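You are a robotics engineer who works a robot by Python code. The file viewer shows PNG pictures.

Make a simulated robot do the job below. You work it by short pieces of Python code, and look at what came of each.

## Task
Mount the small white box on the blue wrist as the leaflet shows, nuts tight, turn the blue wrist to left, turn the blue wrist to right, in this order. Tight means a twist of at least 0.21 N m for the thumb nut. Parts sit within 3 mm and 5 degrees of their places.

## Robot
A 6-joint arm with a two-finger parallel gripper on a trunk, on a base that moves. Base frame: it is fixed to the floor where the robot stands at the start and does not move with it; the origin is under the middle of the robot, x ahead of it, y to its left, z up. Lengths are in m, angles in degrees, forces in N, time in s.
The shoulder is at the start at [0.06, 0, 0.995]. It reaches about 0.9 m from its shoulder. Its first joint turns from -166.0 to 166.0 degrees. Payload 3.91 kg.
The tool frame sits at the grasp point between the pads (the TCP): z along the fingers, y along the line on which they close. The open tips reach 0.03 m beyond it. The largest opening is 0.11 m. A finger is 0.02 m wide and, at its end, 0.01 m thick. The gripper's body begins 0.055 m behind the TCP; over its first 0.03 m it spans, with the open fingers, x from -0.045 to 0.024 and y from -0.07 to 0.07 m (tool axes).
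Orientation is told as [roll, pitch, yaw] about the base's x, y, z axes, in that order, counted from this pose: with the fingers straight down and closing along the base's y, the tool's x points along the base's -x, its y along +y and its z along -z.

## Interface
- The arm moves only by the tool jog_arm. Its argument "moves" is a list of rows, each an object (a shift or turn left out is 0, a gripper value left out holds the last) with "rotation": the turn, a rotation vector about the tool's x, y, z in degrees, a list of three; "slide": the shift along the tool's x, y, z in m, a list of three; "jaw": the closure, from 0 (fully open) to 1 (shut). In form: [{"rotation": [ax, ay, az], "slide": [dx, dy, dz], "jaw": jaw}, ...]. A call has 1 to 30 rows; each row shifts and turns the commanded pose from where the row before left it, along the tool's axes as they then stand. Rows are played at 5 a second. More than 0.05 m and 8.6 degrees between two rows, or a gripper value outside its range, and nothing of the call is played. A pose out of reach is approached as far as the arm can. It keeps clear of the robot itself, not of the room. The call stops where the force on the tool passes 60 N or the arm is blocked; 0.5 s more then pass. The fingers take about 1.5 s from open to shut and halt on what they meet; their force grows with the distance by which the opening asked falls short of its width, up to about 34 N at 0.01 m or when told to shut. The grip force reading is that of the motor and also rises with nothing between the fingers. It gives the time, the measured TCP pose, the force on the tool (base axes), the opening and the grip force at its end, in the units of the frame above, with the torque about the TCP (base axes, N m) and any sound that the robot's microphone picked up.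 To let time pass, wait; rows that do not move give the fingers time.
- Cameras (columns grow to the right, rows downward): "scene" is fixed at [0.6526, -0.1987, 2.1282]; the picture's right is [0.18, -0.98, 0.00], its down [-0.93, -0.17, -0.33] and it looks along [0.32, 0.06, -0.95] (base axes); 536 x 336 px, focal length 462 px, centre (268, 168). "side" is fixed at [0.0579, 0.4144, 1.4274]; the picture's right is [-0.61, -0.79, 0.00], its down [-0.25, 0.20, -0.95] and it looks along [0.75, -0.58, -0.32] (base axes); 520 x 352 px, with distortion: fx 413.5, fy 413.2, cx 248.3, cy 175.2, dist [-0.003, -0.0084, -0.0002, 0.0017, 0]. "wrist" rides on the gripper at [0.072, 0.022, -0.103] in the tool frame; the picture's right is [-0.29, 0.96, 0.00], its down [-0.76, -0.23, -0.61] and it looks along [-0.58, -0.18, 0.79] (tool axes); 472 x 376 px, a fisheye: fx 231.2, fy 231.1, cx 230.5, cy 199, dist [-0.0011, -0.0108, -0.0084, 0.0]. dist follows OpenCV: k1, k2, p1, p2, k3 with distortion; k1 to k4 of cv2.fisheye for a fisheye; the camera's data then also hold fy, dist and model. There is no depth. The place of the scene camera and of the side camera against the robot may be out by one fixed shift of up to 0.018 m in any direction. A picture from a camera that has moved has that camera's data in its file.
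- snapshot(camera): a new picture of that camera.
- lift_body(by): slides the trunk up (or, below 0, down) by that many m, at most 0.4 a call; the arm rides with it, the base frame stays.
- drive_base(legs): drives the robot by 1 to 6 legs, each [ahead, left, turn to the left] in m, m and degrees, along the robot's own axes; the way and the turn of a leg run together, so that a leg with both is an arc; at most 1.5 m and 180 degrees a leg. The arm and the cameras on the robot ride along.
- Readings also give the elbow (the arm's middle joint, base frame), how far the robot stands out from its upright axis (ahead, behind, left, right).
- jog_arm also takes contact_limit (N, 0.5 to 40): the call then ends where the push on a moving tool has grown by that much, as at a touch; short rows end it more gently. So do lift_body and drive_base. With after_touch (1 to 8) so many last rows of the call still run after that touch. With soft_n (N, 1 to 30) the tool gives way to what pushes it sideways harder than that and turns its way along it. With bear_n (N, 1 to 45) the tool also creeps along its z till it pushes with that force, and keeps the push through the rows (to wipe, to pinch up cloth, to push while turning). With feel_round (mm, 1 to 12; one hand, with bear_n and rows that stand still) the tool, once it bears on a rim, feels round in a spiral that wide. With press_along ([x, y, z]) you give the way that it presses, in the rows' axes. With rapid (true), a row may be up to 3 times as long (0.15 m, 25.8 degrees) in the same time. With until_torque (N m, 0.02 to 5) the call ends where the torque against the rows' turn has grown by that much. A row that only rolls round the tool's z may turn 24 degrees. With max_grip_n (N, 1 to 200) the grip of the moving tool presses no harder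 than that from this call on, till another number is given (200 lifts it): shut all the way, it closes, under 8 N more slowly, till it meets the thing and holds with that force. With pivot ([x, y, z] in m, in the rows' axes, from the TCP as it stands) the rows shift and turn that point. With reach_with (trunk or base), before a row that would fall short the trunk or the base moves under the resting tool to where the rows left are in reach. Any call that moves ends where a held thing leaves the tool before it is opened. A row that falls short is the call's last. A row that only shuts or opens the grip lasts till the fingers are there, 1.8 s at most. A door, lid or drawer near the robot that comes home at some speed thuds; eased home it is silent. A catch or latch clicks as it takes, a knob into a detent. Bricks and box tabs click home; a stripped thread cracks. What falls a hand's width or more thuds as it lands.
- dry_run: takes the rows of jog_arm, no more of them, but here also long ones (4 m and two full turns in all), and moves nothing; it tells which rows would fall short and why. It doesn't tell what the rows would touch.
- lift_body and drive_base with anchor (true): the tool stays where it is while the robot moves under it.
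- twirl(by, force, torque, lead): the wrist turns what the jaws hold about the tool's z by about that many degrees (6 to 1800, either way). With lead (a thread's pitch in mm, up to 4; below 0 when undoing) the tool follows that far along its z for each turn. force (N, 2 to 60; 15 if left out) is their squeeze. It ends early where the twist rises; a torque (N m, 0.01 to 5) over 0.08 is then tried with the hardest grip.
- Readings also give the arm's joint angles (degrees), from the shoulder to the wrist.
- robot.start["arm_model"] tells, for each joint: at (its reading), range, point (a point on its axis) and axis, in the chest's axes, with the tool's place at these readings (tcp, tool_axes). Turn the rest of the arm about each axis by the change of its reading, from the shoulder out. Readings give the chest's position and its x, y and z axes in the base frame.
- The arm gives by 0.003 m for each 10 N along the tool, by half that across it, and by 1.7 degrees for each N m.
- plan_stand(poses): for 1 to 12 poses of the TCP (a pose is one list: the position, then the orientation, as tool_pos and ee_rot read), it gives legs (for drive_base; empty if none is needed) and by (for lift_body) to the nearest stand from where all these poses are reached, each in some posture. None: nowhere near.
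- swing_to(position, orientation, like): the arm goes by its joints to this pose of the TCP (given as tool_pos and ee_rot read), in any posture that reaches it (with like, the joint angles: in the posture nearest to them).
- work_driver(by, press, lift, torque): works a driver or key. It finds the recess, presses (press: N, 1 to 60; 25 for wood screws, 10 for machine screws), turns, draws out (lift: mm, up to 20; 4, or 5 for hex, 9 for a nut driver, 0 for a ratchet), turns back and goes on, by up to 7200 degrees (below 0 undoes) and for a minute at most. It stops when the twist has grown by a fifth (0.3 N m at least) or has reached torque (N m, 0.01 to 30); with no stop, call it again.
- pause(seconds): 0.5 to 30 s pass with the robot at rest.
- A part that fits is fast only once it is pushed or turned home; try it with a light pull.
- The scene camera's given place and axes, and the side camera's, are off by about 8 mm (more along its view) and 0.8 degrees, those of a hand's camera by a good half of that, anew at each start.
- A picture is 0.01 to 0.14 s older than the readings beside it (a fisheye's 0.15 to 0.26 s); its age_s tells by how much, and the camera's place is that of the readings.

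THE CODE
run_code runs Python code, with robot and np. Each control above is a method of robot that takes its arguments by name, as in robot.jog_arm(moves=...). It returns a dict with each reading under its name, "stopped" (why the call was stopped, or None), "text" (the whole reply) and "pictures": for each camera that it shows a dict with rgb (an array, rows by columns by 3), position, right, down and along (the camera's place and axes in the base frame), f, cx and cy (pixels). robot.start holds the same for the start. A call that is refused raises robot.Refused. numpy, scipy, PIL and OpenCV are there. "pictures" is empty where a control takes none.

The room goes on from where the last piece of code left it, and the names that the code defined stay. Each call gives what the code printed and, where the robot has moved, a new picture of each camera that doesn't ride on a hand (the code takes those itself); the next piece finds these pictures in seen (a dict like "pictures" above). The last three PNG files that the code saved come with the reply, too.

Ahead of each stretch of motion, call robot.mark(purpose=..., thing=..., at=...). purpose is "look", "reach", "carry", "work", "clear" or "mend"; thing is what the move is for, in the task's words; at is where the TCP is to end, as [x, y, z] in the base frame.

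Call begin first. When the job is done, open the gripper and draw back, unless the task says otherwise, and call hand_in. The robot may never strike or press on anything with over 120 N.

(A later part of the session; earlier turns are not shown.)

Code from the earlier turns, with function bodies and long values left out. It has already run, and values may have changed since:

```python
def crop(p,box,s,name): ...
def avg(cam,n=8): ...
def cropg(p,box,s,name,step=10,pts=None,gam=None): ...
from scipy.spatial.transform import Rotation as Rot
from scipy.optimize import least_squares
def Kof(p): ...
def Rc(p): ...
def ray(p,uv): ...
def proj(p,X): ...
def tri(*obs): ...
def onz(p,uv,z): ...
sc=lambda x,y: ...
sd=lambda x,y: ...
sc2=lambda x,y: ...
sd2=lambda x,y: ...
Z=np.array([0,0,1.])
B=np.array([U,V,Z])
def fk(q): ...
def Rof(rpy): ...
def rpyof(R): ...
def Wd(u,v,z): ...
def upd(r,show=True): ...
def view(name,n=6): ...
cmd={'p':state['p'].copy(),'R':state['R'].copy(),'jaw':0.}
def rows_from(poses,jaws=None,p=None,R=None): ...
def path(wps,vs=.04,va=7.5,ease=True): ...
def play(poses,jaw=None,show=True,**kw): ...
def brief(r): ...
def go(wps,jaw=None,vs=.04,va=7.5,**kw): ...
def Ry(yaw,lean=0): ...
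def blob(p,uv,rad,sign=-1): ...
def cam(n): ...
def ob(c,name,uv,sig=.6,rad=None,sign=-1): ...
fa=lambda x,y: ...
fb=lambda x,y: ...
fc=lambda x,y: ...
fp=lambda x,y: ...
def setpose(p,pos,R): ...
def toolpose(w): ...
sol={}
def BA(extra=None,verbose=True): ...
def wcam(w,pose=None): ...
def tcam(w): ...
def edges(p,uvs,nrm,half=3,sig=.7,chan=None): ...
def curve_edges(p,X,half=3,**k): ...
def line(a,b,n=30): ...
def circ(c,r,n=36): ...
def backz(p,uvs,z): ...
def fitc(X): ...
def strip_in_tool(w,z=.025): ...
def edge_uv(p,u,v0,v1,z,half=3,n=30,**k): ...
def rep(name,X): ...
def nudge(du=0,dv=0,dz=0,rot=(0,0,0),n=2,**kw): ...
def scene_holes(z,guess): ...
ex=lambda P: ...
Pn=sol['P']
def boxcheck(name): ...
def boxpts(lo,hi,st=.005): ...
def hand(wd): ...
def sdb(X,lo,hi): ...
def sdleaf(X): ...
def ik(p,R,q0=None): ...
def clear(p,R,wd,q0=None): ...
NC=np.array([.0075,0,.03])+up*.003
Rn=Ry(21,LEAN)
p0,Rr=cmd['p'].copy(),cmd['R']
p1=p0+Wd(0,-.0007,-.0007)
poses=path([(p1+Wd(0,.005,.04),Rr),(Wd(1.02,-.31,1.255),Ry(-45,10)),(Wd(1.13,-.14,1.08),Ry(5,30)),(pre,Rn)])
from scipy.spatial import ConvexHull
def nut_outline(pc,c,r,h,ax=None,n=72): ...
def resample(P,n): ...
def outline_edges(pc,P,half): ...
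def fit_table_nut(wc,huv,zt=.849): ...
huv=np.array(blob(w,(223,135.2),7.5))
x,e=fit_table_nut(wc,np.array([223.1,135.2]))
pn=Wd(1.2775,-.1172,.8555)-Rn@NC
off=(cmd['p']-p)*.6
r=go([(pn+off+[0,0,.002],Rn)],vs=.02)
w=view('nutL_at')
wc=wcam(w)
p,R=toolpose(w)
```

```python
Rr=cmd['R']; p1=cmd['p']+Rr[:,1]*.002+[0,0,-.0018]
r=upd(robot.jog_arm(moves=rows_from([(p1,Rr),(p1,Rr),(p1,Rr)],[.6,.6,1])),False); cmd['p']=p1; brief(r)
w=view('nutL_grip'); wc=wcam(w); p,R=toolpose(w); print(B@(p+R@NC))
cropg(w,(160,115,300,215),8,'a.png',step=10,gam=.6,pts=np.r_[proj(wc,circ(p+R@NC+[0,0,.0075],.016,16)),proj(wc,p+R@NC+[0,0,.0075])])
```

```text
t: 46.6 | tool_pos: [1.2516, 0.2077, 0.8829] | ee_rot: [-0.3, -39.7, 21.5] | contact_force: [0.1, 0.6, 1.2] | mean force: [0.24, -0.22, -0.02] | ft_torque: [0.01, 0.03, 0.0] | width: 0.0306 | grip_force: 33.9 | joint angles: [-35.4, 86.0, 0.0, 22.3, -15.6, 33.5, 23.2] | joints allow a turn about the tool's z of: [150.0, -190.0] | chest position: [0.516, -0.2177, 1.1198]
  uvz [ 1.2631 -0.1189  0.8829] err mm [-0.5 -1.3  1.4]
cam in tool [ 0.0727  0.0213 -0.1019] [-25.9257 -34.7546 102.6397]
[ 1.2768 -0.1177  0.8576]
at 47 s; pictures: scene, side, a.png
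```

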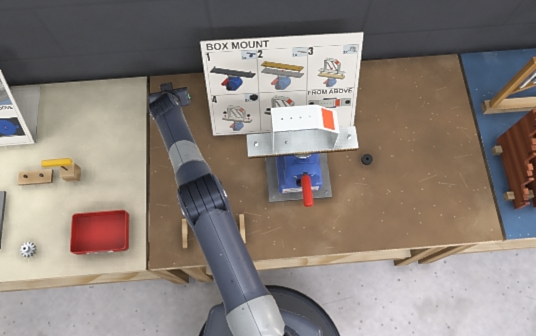

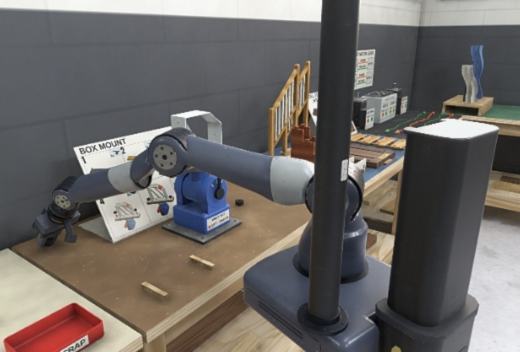

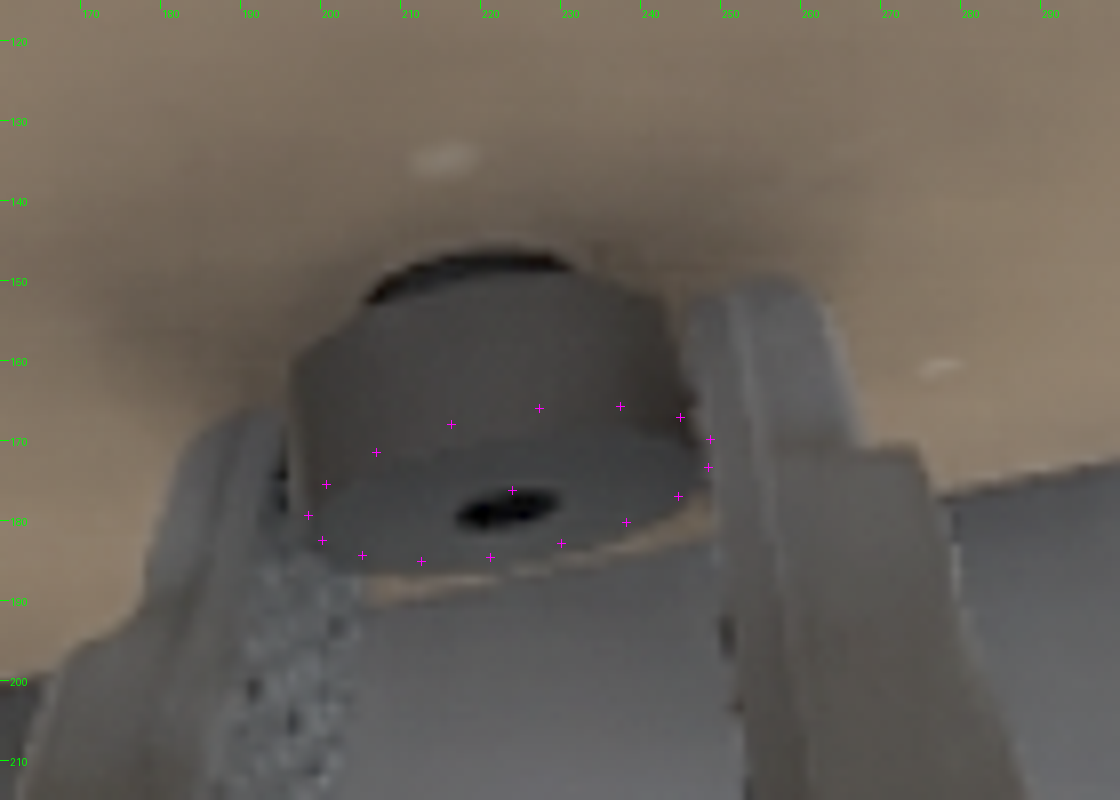

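```python
ob('nutL_pre','nutL',(223.2,135.4),.3); ob('nutL_at','nutL',(227.2,173.4),.3); ob('nutL_grip','nutL',(223.3,178.6),.5); ob('box_grip','nutR',(365.0,173.7),.4)
ex2=lambda P:list(ex(P))+[(P['nutL'][2]-.865)/.001]
BA(extra=ex2,verbose=False); Pn=sol['P']; print(B@Pn['nutL'],B@Pn['nutR'],B@Pn['Ltop'],B@Pn['Rtop'],sol['mp'])
p,R=sol['TP']['nutL_grip']; NT=R.T@(Pn['nutL']-p); print('nut top in tool',NT,rpyof(R))
upg=R.T@Z; LG=np.degrees(np.arctan2(-upg[0],-upg[2])); print(LG,upg)
SL=Wd(.9984,-.3603,1.090)
Rs=Ry(-25,LG); ph=SL+[0,0,.016+.012]-Rs@NT
poses=path([(cmd['p']+Wd(-.01,0,.04),cmd['R']),(Wd(1.13,-.15,1.04),Ry(8,LG)),(Wd(1.015,-.28,1.14),Ry(-18,LG)),(ph,Rs)])
q=None
for p,R in poses[1::2]+poses[-1:]:
    q,e,o=clear(p,R,.031,q); print(B@p,q.round(),round(e,3),o)
```

```text
[ 1.2743 -0.1171  0.8666] [ 1.0074 -0.6794  0.8666] [ 0.9983 -0.3602  1.0877] [ 0.9957 -0.5902  1.0876] [ 0.0725  0.0253 -0.1012]
nut top in tool [ 0.0014 -0.      0.0188] [ -0.2365 -39.7522  21.4701]
39.75247424705773 [-0.6395 -0.0032 -0.7688]
[ 1.2521 -0.1178  0.9256] [-36.  79.  -0.  29. -17.  33.  25.] 0.0 {'fing': [('table', 47), ('leaf', 85)], 'body': [('leaf', 38)], 'arm': [('plate', 109)]}
[ 1.1994 -0.1262  0.9849] [-38.  65.   0.  49. -27.  32.  41.] 0.0 {'fing': [('leaf', 79), ('table', 106)], 'body': [('leaf', 56)], 'arm': [('plate', 154)]}
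[ 1.1356 -0.147   1.0348] [-40.  51.  -0.  65. -36.  33.  56.] 0.0 {'fing': [('leaf', 84), ('table', 156)], 'body': [('plate', 129)], 'arm': [('box', 180)]}
[ 1.0845 -0.1844  1.086 ] [-40.  40.   0.  75. -41.  40.  67.] 0.0 {'fing': [('plate', 132), ('leaf', 133)], 'body': [('plate', 105)], 'arm': [('box', 190)]}
[ 1.036  -0.2405  1.1303] [-39.  30.  -0.  83. -42.  46.  74.] 0.0 {'fing': [('plate', 75), ('box', 125)], 'body': [('box', 92)], 'arm': [('box', 183)]}
[ 1.0044 -0.3078  1.1395] [-33.  24.   0.  90. -43.  48.  78.] 0.0 {'fing': [('plate', 36), ('box', 54)], 'body': [('box', 32)], 'arm': [('box', 149)]}
[ 0.99   -0.3533  1.1334] [-29.  22.  -0.  94. -45.  46.  79.] 0.0 {'fing': [('box', 8), ('plate', 30)], 'body': [('box', 12)], 'arm': [('box', 119)]}
[ 0.99   -0.3533  1.1334] [-29.  22.  -0.  94. -45.  46.  79.] 0.0 {'fing': [('box', 8), ('plate', 30)], 'body': [('box', 12)], 'arm': [('box', 119)]}
at 47 s; pictures: none, as the robot has not moved
```

```python
robot.mark(purpose='carry',thing='thumb nut',at=[float(x) for x in ph-[0,0,.014]])
cmd['R']=cmd['R']
r=play(poses)
w=view('nutL_hover'); wc=wcam(w); p,R=toolpose(w); nt=p+R@NT; print(B@nt,R@upg)
Sx,Dx=avg('scene'),avg('side')
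cropg(w,(160,85,300,205),8,'a.png',step=10,gam=.6,pts=np.r_[proj(wc,circ(SL,.003,8)),proj(wc,circ(SL-[0,0,.0165],.0046,8)),proj(wc,nt)])
cropg(Dx,(130,110,220,185),12,'b.png',gam=.7,pts=proj(sol['C']['D'],np.array([nt,SL])))
cropg(Sx,(215,100,305,175),12,'c.png',gam=.7,pts=proj(sol['C']['S'],np.array([nt,SL])))
```

```text
t: 49.9 | tool_pos: [1.0457, -0.0909, 1.1318] | ee_rot: [-0.2, -39.9, -24.5] | contact_force: [1.2, -0.2, 0.4] | ft_torque: [0.04, 0.01, 0.03] | width: 0.0306 | grip_force: 33.5 | joint angles: [-28.6, 22.3, 0.0, 94.6, -45.1, 46.1, 79.8] | joints allow a turn about the tool's z of: [90.0, -250.0] | chest position: [0.5154, -0.2201, 1.1189]
  uvz [ 0.9878 -0.355   1.1318] err mm [-1.7 -2.3 -1.6]
cam in tool [ 0.0723  0.0214 -0.1011] [-25.5028 -34.9756 102.5566]
[ 0.9962 -0.3629  1.1157] [-0.0014  0.0018  1.    ]
at 50 s; pictures: scene, side, a.png, b.png, c.png
```

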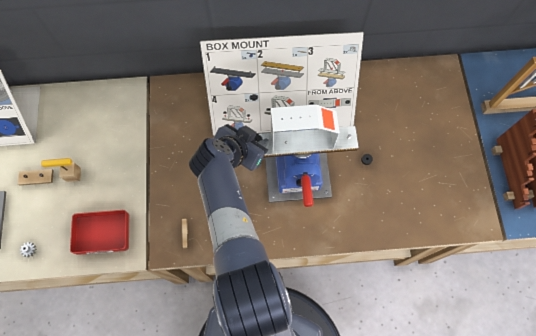

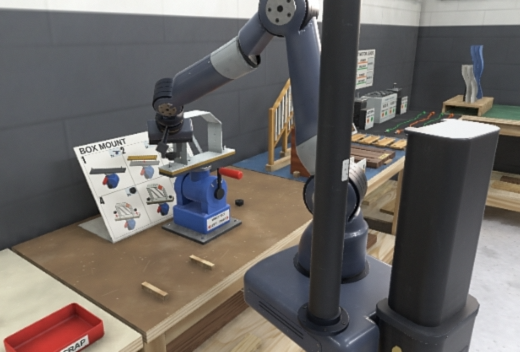

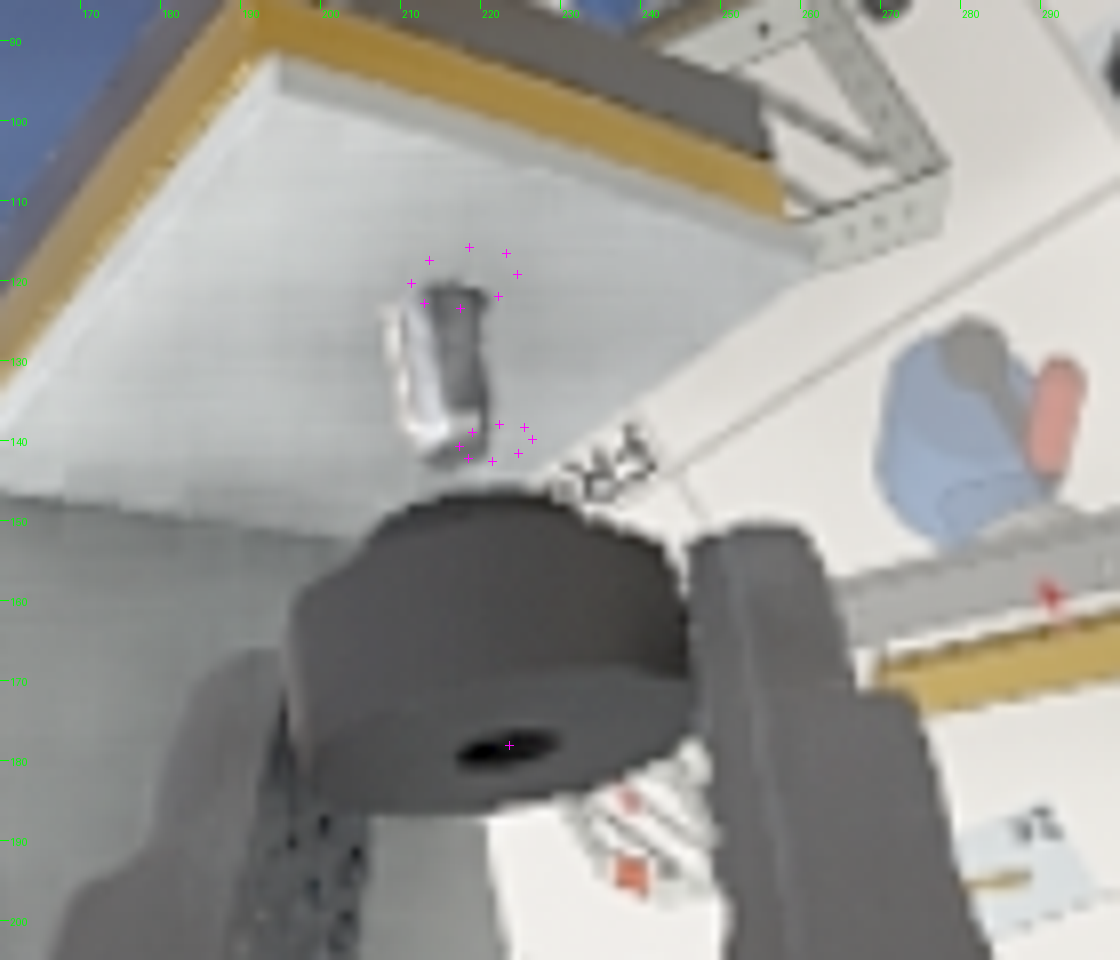

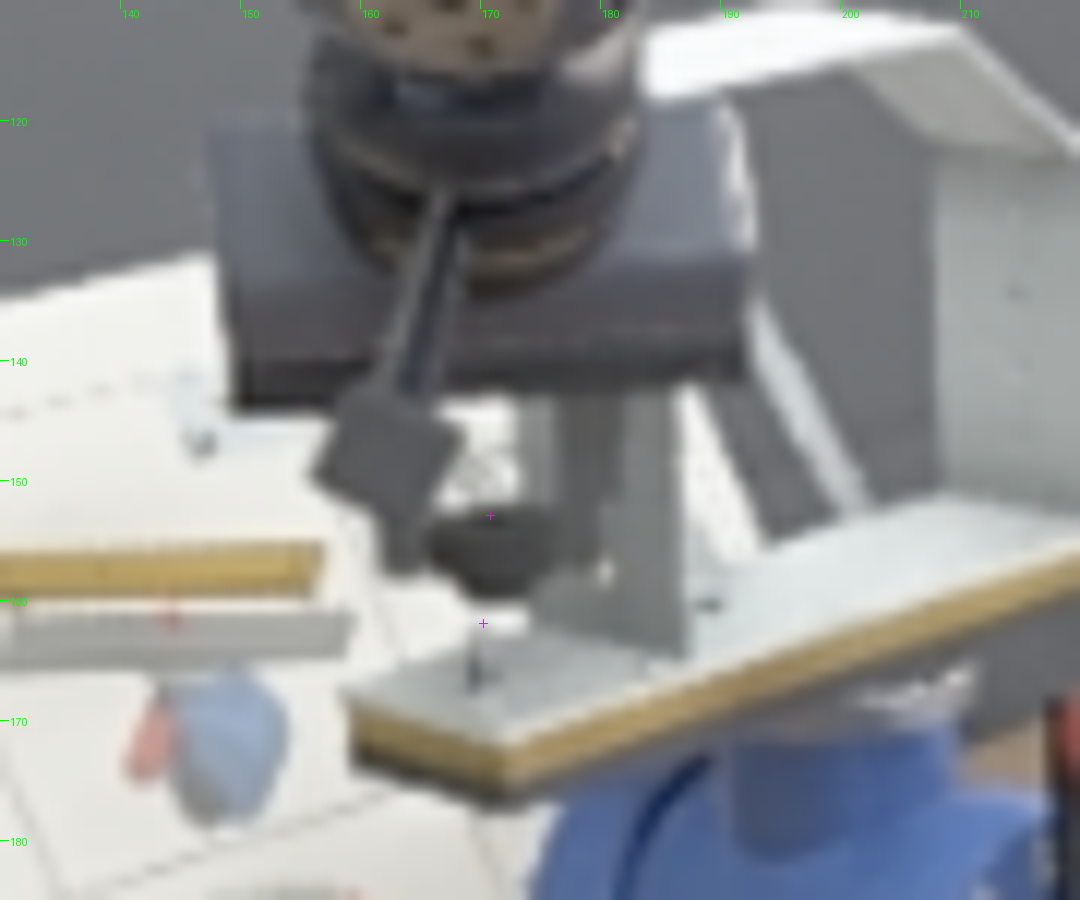

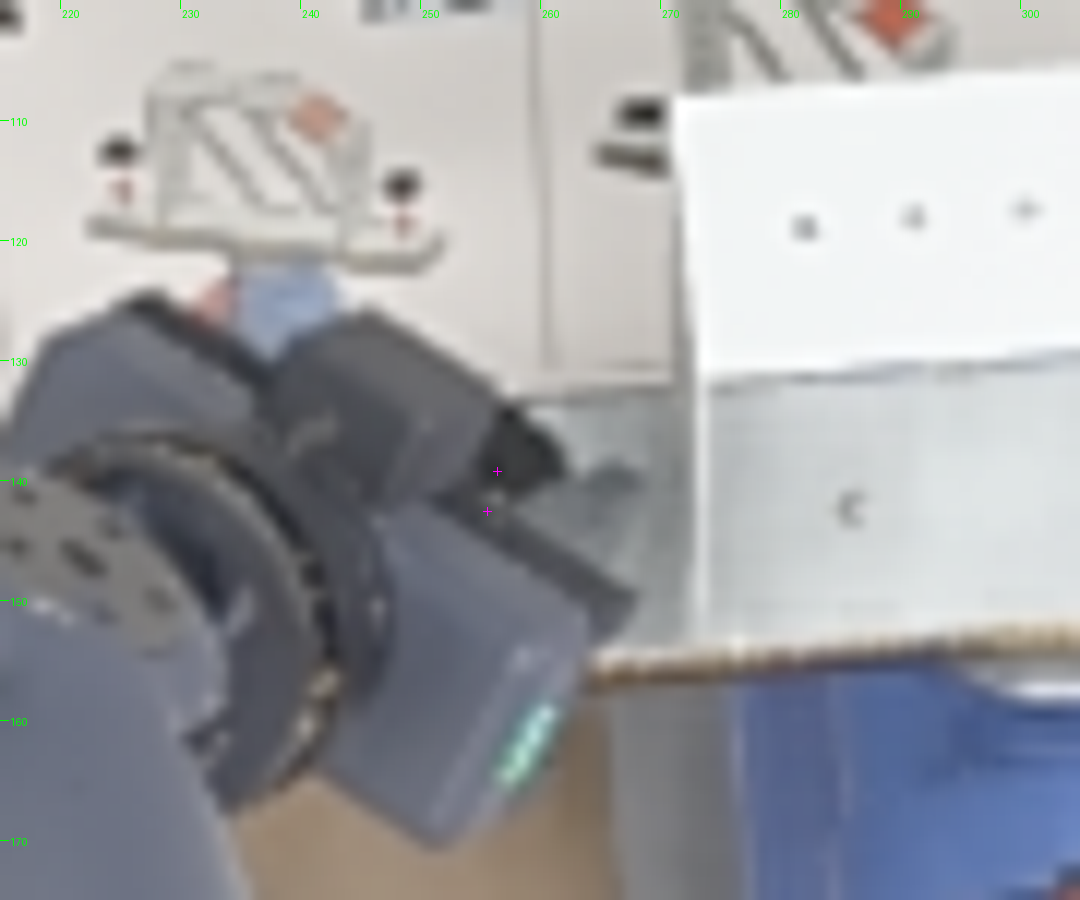

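```python
print(w['age_s'])
r=upd(robot.pause(seconds=.5),False); brief(r)
w=view('nutL_hover'); wc=wcam(w); p,R=toolpose(w); nt=p+R@NT; print(B@nt,R@upg,w['age_s'])
Sx,Dx=avg('scene'),avg('side')
cropg(w,(160,85,300,205),8,'a.png',step=10,gam=.6,pts=np.r_[proj(wc,circ(SL,.003,8)),proj(wc,circ(SL-[0,0,.0165],.0046,8)),proj(wc,nt)])
cropg(Dx,(150,140,195,180),22,'b.png',gam=.7,pts=proj(sol['C']['D'],np.r_[[nt,SL],circ(nt-[0,0,.016],.011,12)]))
cropg(Sx,(240,125,280,155),25,'c.png',gam=.7,pts=proj(sol['C']['S'],np.r_[[nt,SL],circ(nt,.016,12)]))
```

```text
0.252
t: 50.4 | tool_pos: [1.046, -0.0904, 1.1318] | ee_rot: [-0.4, -39.9, -24.5] | contact_force: [0.8, -0.2, -0.4] | mean force: [0.01, 0.08, -0.31] | ft_torque: [-0.02, -0.03, -0.02] | width: 0.0306 | grip_force: 34.3 | joint angles: [-28.7, 22.4, 0.0, 94.5, -45.1, 46.2, 79.8] | chest position: [0.5155, -0.22, 1.1189]
  uvz [ 0.9882 -0.3546  1.1318] err mm [-1.4 -1.8 -1.6]
cam in tool [ 0.0723  0.021  -0.1013] [-25.6541 -34.7857 102.6128]
[ 0.9966 -0.3626  1.1158] [-0.0009  0.0031  1.    ] 0.231
at 50 s; pictures: scene, side, a.png, b.png, c.png
```

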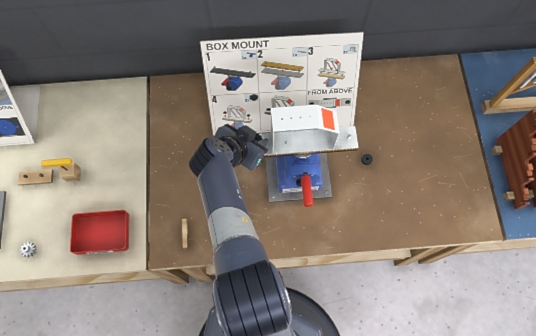

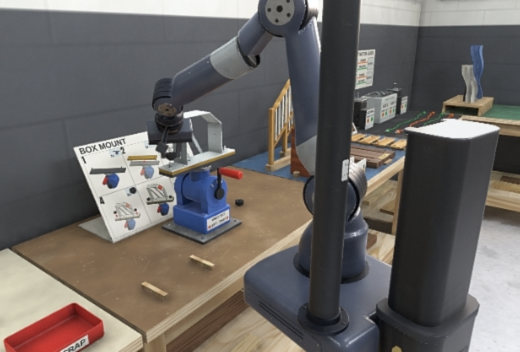

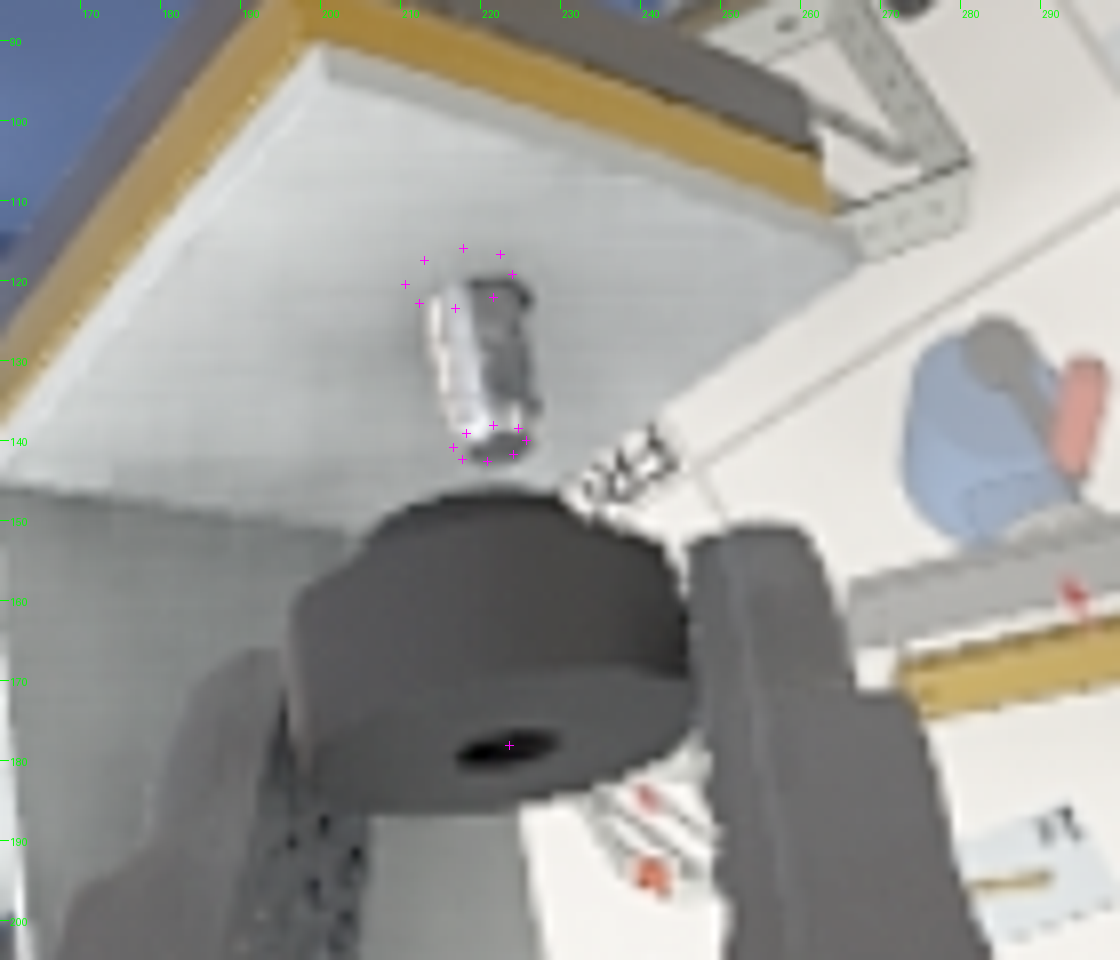

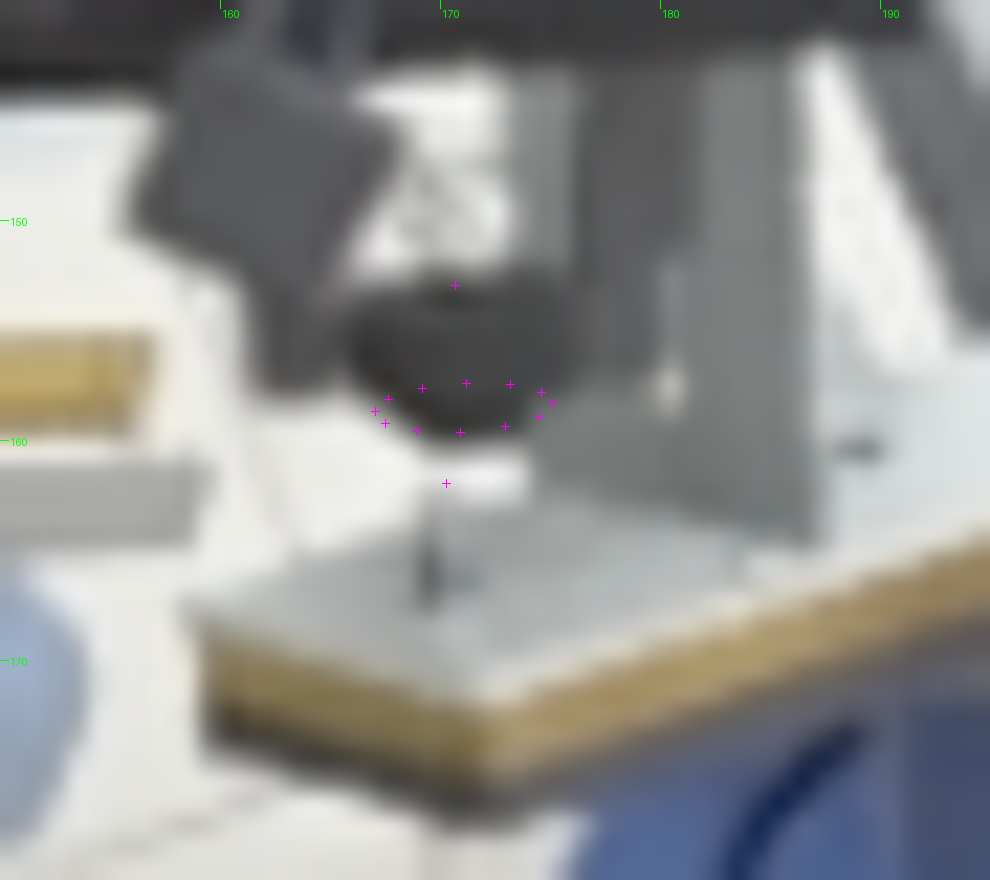

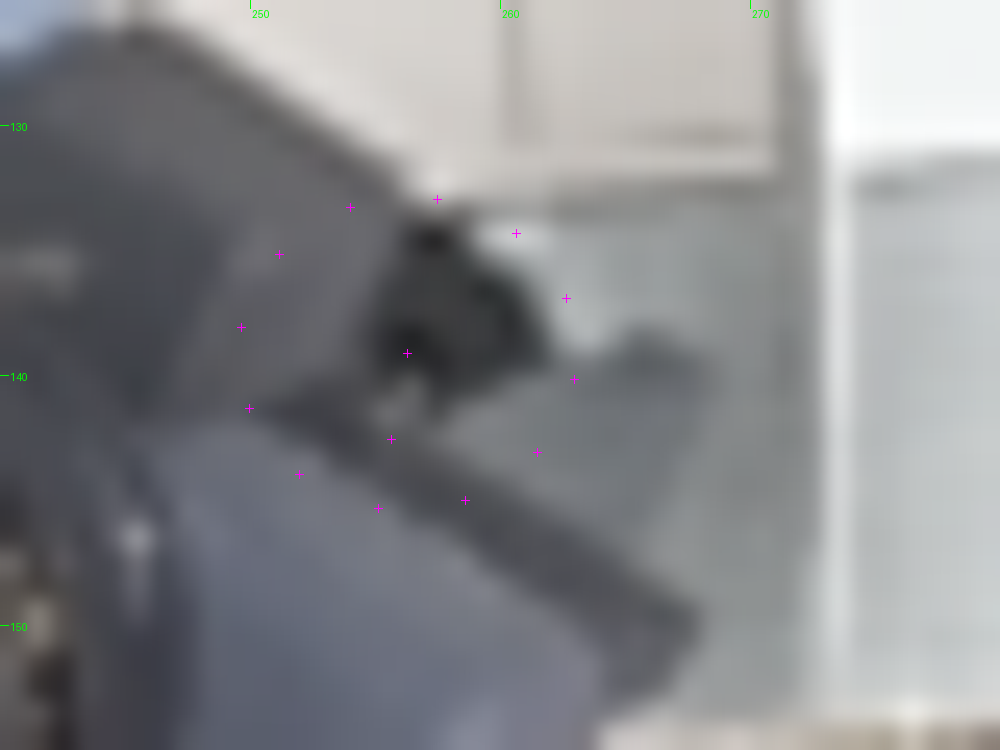

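```python
def settle(name):
    r=upd(robot.pause(seconds=.5),False); print('F',r['mean force'],'T',r['ft_torque'],'w',r['width'],[l for l in r['text'].split('\n') if 'sound' in l or 'heard' in l]); return view(name)
def nutlook(name,St,box=(160,95,300,215)):
    w=settle(name); wc=wcam(w); p,R=toolpose(w); nt=p+R@NT; print('nut top',B@nt,'axis',R@upg)
    cropg(w,box,8,'a.png',step=10,gam=.6,pts=np.r_[proj(wc,[nt-R@upg*k for k in(0,.016,.024,.03,.036)]),proj(wc,circ(np.r_[St[:2],1.075],.0046,8))])
    return w,p,R
r=nudge(.0018,.0023,-.006,n=3)
w,p,R=nutlook('nutL_h2',SL)
cropg(avg('scene'),(240,125,280,155),25,'c.png',gam=.7,pts=proj(sol['C']['S'],np.r_[[p+R@NT,SL],circ(p+R@NT,.0155,12)]))
```

```text
t: 51.8 | tool_pos: [1.0474, -0.0882, 1.1263] | ee_rot: [-0.4, -39.9, -24.5] | contact_force: [-0.1, -1.0, -1.0] | ft_torque: [0.04, -0.02, 0.04] | width: 0.0306 | grip_force: 34.1 | joint angles: [-28.8, 23.2, 0.0, 94.4, -45.6, 45.8, 80.6] | joints allow a turn about the tool's z of: [90.0, -250.0] | chest position: [0.5155, -0.2201, 1.1189]
  uvz [ 0.9901 -0.3528  1.1263] err mm [-1.2 -2.2 -1.1]
F [-0.13, 0.11, -0.39] T [0.0, 0.01, 0.01] w 0.0306 []
cam in tool [ 0.0715  0.0219 -0.1032] [-25.7532 -34.6341 102.5209]
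nut top [ 0.9987 -0.3599  1.1111] axis [-0.0007  0.0031  1.    ]
at 52 s; pictures: scene, side, a.png, c.png
```

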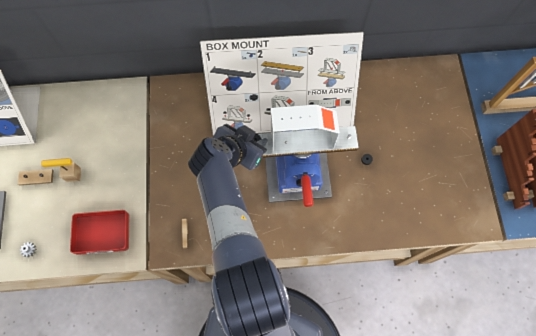

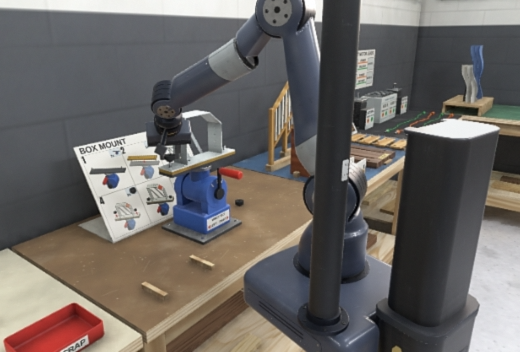

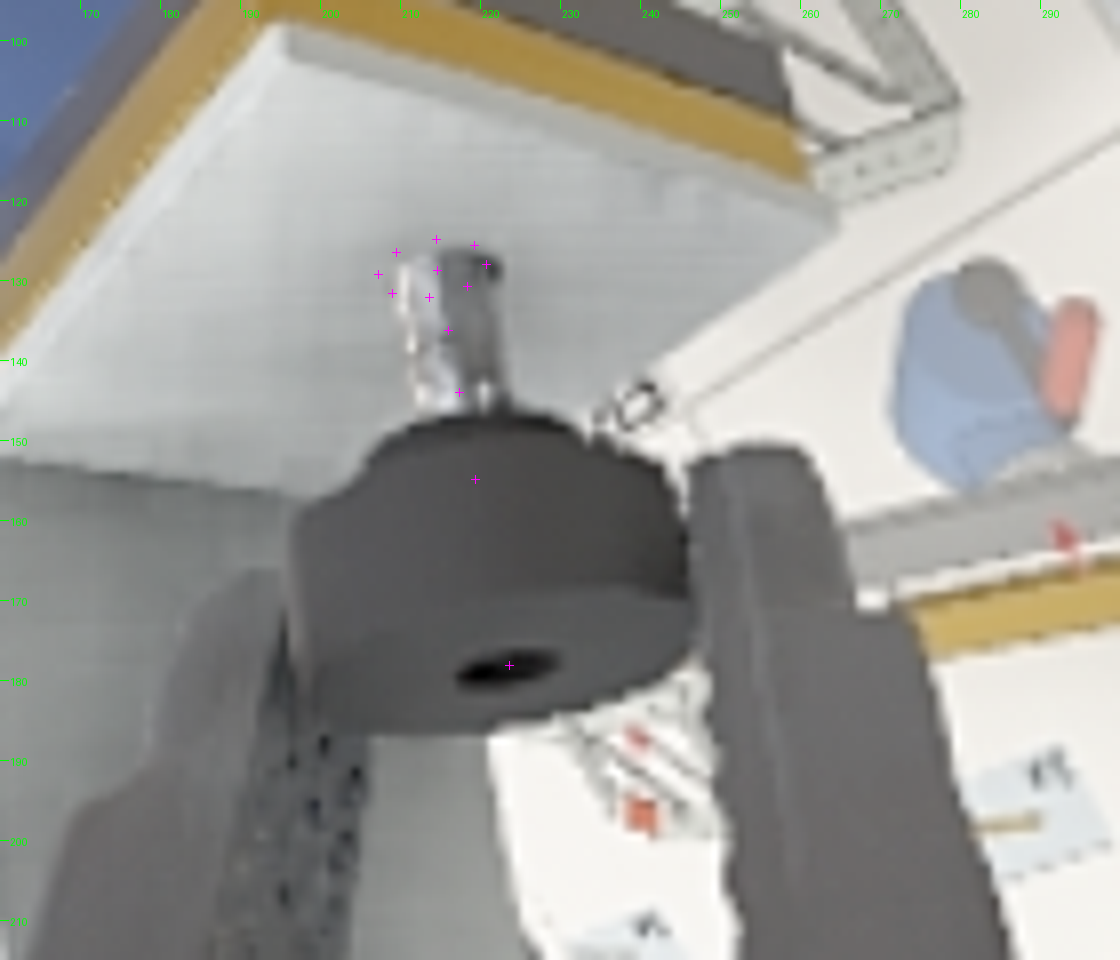

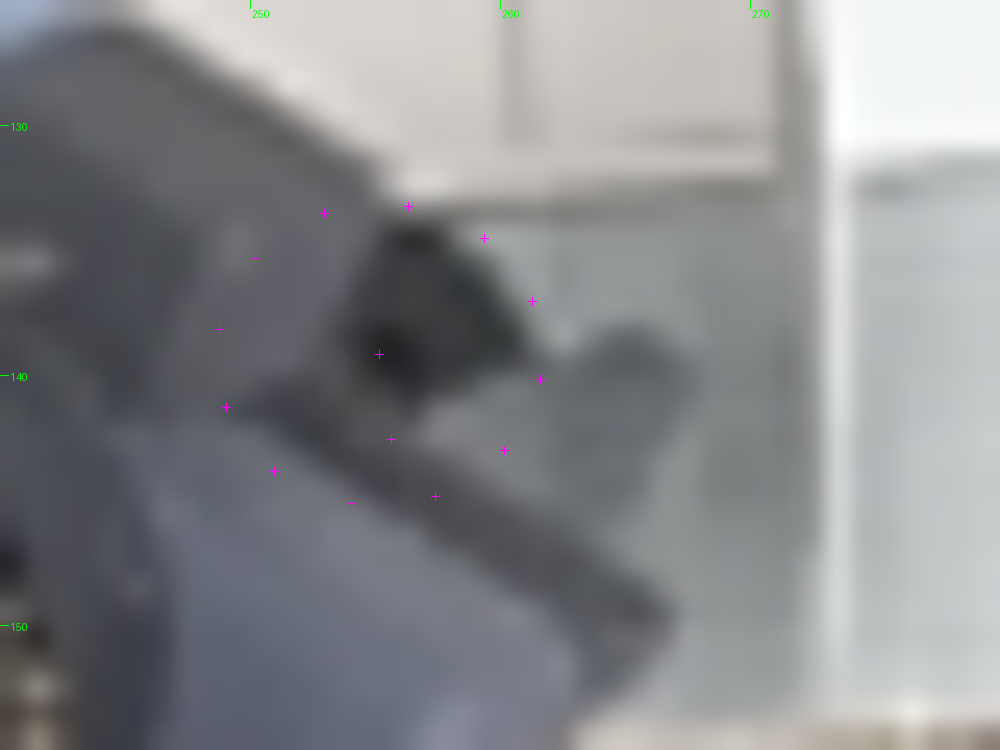

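```python
p0,Rr=cmd['p'].copy(),cmd['R']
r=play([(p0+Rr[:,1]*.0002+[0,0,-.0015*i],Rr) for i in range(1,11)],contact_limit=3.5)
w,p,R=nutlook('nutL_h3',SL)
cropg(avg('side'),(140,120,260,190),8,'b.png')
```

```text
t: 54.0 | tool_pos: [1.0483, -0.0886, 1.1218] | ee_rot: [-0.5, -40.1, -24.5] | contact_force: [1.2, -2.1, -1.1] | ft_torque: [0.01, -0.08, -0.03] | width: 0.0306 | grip_force: 34.0 | joint angles: [-28.9, 23.7, 0.0, 94.6, -46.3, 45.4, 81.5] | joints allow a turn about the tool's z of: [90.0, -250.0] | chest position: [0.5157, -0.2202, 1.1188] | stopped in row 6: the force on the tool changed by as much as was asked; the commanded pose now lies on the row's line, as far along as the tool got
  uvz [ 0.9909 -0.3534  1.1218] err mm [0. 0. 0.]
F [1.31, -1.88, -0.63] T [-0.06, -0.01, -0.05] w 0.0306 []
cam in tool [ 0.0718  0.0228 -0.1041] [-25.6761 -34.6446 102.5072]
nut top [ 0.9995 -0.3601  1.107 ] axis [-0.0028  0.0059  1.    ]
at 55 s; pictures: scene, side, a.png, b.png
```

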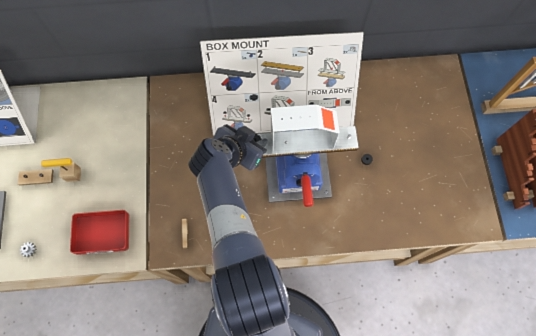

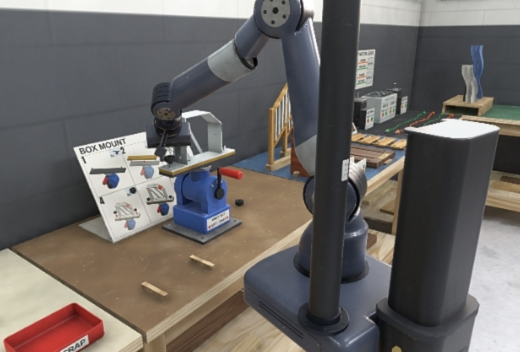

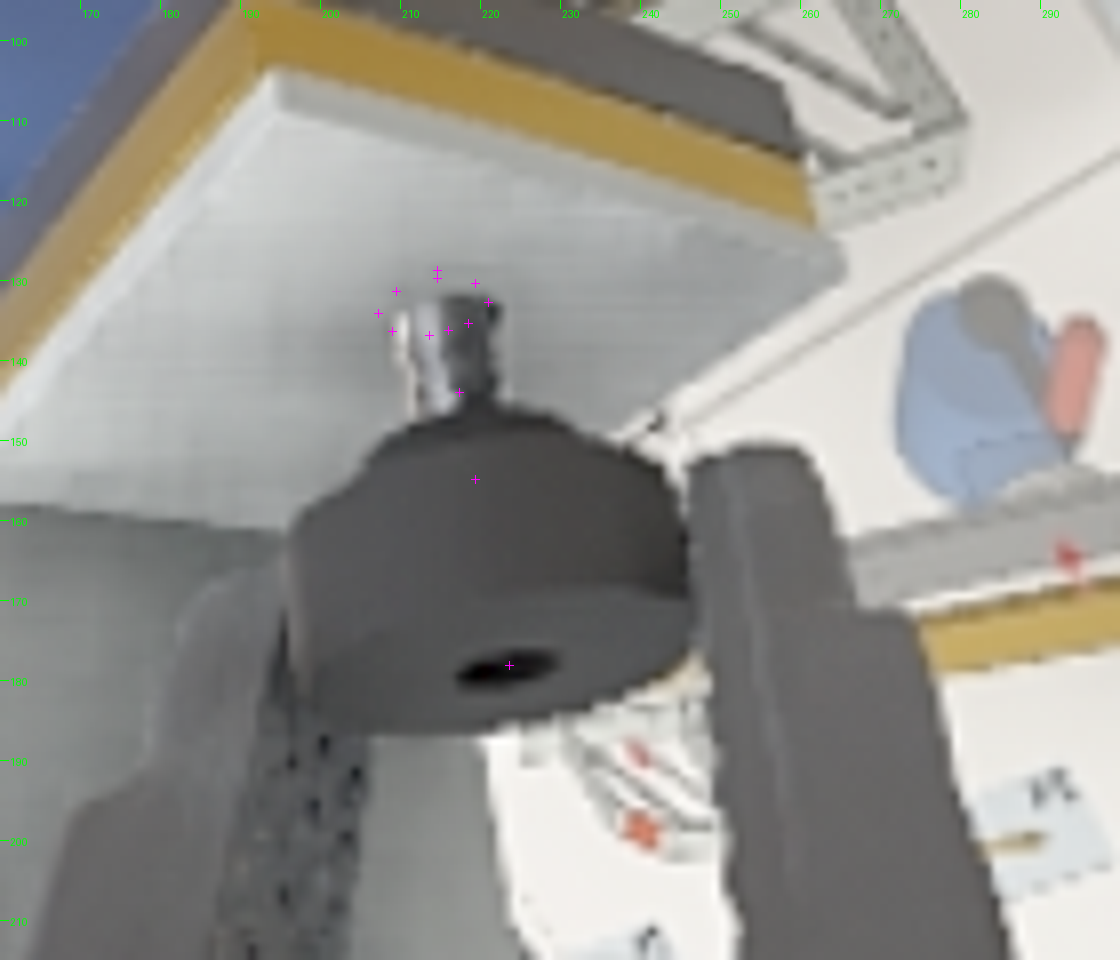

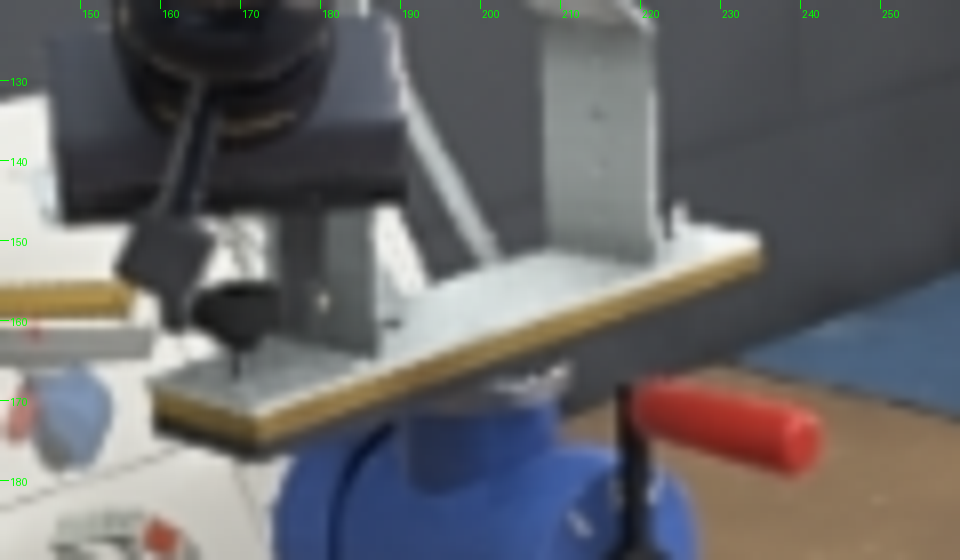

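```python
p0,Rr=cmd['p'].copy(),cmd['R']
r=play([(p0+[.0004,-.0005,-.001*i],Rr) for i in range(1,11)],contact_limit=5)
w,p,R=nutlook('nutL_h4',SL)
cropg(avg('side'),(140,120,260,190),8,'b.png')
```

```text
t: 56.8 | tool_pos: [1.0488, -0.0893, 1.1149] | ee_rot: [-0.4, -39.9, -24.7] | contact_force: [1.5, -1.9, 4.2] | ft_torque: [0.03, 0.03, -0.01] | width: 0.0308 | grip_force: 34.1 | joint angles: [-28.8, 24.4, 0.0, 95.2, -47.1, 44.3, 82.6] | joints allow a turn about the tool's z of: [90.0, -250.0] | chest position: [0.5154, -0.2203, 1.119]
  uvz [ 0.9912 -0.3542  1.1149] err mm [ 0.1 -0.2  3.1]
F [1.27, -1.73, 4.54] T [-0.02, -0.01, 0.03] w 0.0308 []
cam in tool [ 0.0739  0.0216 -0.1016] [-26.028  -34.5447 102.4816]
nut top [ 0.9996 -0.3611  1.0985] axis [-0.0021  0.003   1.    ]
at 57 s; pictures: scene, side, a.png, b.png
```

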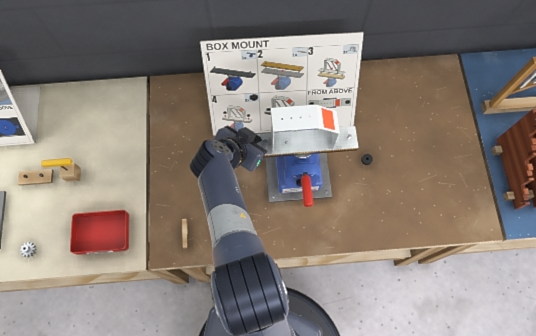

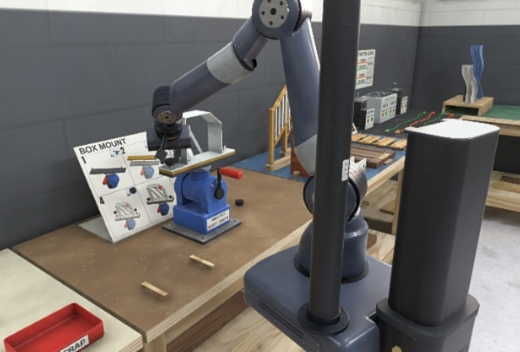

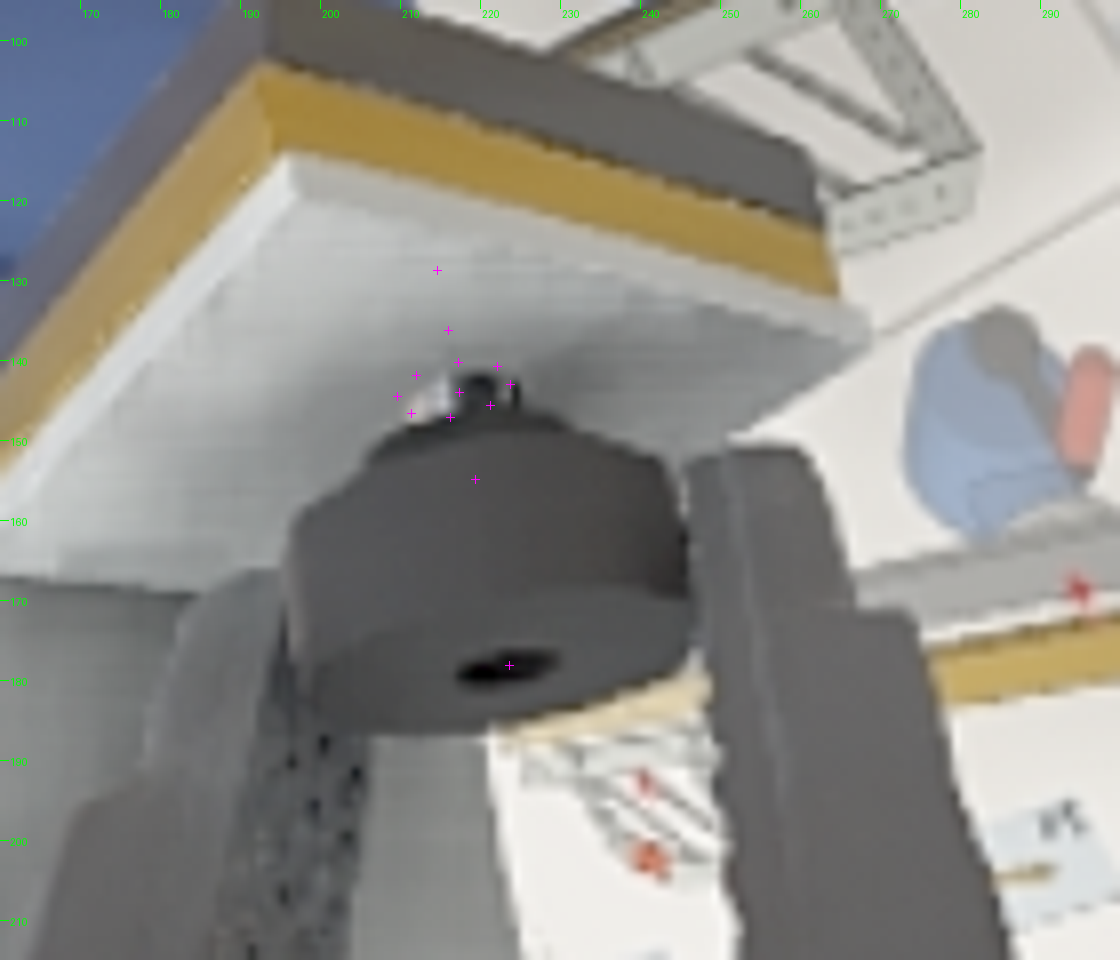

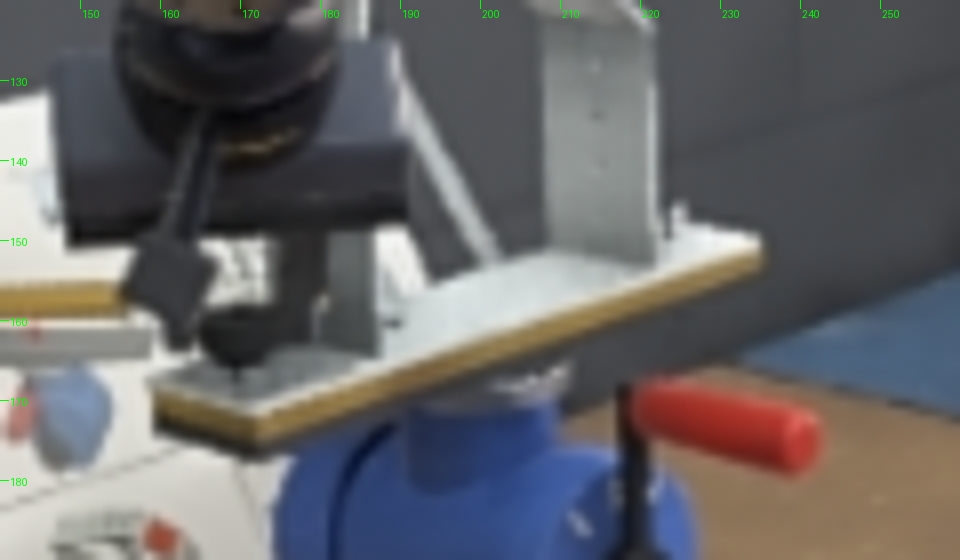

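```python
def hand(wd):
    F=[]
    for s_ in(1,-1):
        F+=[boxpts([-.01,wd/2,.005],[.01,wd/2+.010,.03],.003)*[1,s_,1],boxpts([-.011,wd/2,-.05],[.011,wd/2+.016,.005],.004)*[1,s_,1]]
    Bd=[boxpts([-.026,-.074,-.115],[.026,.074,-.058],.006),boxpts([-.046,-.022,-.125],[0,.022,-.058],.006),boxpts([-.04,-.04,-.25],[.04,.04,-.115],.01),boxpts([.055,.005,-.14],[.108,.05,-.092],.008)]
    return np.vstack(F),np.vstack(Bd)
PV=R.T@(Wd(.9982,-.3599,1.092)-p); PV[1]=0; print(PV,NT)
q=None
for y in(-5,-10,-15,-60,-100,-118,-122,-126):
    R_=Ry(y,LG); q,e,o=clear(Wd(.9984,-.3603,1.088)-R_@PV,R_,.04,q); print(y,q.round(),o)
def arc(deg,dz=0,step=8.0,dxy=(0,0),ease=True):
    n=int(np.ceil(abs(deg)/step))+(1 if ease else 0); wv=np.ones(n)
    if ease and n>2: wv[0]=wv[-1]=.5
    t=np.cumsum(wv)/wv.sum(); c=cmd['p']+cmd['R']@PV; out=[]
    for s in t:
        R_=Rot.from_rotvec([0,0,deg*s],degrees=True).as_matrix()@cmd['R']; out.append((c+np.r_[dxy,dz]*s-R_@PV,R_))
    return out
robot.mark(purpose='work',thing='thumb nut',at=[float(x) for x in cmd['p']-[0,0,.005]])
r=play(arc(-94,dz=.0003,dxy=(.0002,-.0003)),until_torque=.2)
w,p,R=nutlook('nutL_t1',SL); print(B@(p+R@PV))
cropg(avg('side'),(140,120,260,190),8,'b.png')
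```

```text
[0.007  0.     0.0226] [ 0.0014 -0.      0.0188]
-5 [-23.  21.  -0. 101. -40.  27.  58.] {'fing': [('box', 3), ('plate', 6)], 'body': [('box', 10)], 'arm': [('box', 92)]}
-10 [-25.  21.  -0. 100. -43.  31.  66.] {'fing': [('box', 3), ('plate', 6)], 'body': [('box', 14)], 'arm': [('box', 96)]}
-15 [-26.  22.   0.  99. -45.  35.  73.] {'fing': [('box', 3), ('plate', 6)], 'body': [('box', 19)], 'arm': [('box', 100)]}
-60 [-32.  36.   0.  79. -42.  72. 107.] {'fing': [('plate', 6), ('box', 13)], 'body': [('box', 43)], 'arm': [('box', 130)]}
-100 [-29.  49.  -0.  56. -31. 101. 129.] {'fing': [('plate', 6), ('box', 9)], 'body': [('box', 39)], 'arm': [('box', 113)]}
-118 [-26.  54.  -0.  46. -25. 111. 140.] {'fing': [('box', 5), ('plate', 6)], 'body': [('box', 31)], 'arm': [('box', 91)]}
-122 [-25.  55.   0.  44. -23. 114. 143.] {'fing': [('box', 4), ('plate', 6)], 'body': [('box', 30)], 'arm': [('box', 85)]}
-126 [-24.  56.  -0.  42. -21. 116. 146.] {'fing': [('box', 4), ('plate', 6)], 'body': [('box', 28)], 'arm': [('box', 79)]}
t: 60.4 | tool_pos: [1.0607, -0.0848, 1.113] | ee_rot: [-0.6, -40.0, -118.7] | contact_force: [-4.0, -1.5, 5.6] | ft_torque: [-0.01, -0.14, -0.04] | width: 0.0308 | grip_force: 33.7 | joint angles: [-25.3, 54.3, 0.0, 45.2, -24.2, 112.7, 140.5] | joints allow a turn about the tool's z of: [30.0, -310.0] | chest position: [0.5154, -0.2201, 1.1189]
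  uvz [ 1.0038 -0.3529  1.113 ] err mm [-1.   0.6  0.9]
F [-3.08, -1.43, 4.88] T [-0.06, -0.14, -0.03] w 0.0307 []
cam in tool [ 0.0716  0.0211 -0.1031] [-25.9262 -34.7067 102.4816]
nut top [ 0.9957 -0.3608  1.0981] axis [0.0054 0.0048 1.    ]
[ 0.997  -0.3595  1.0916]
at 61 s; pictures: scene, side, a.png, b.png
```

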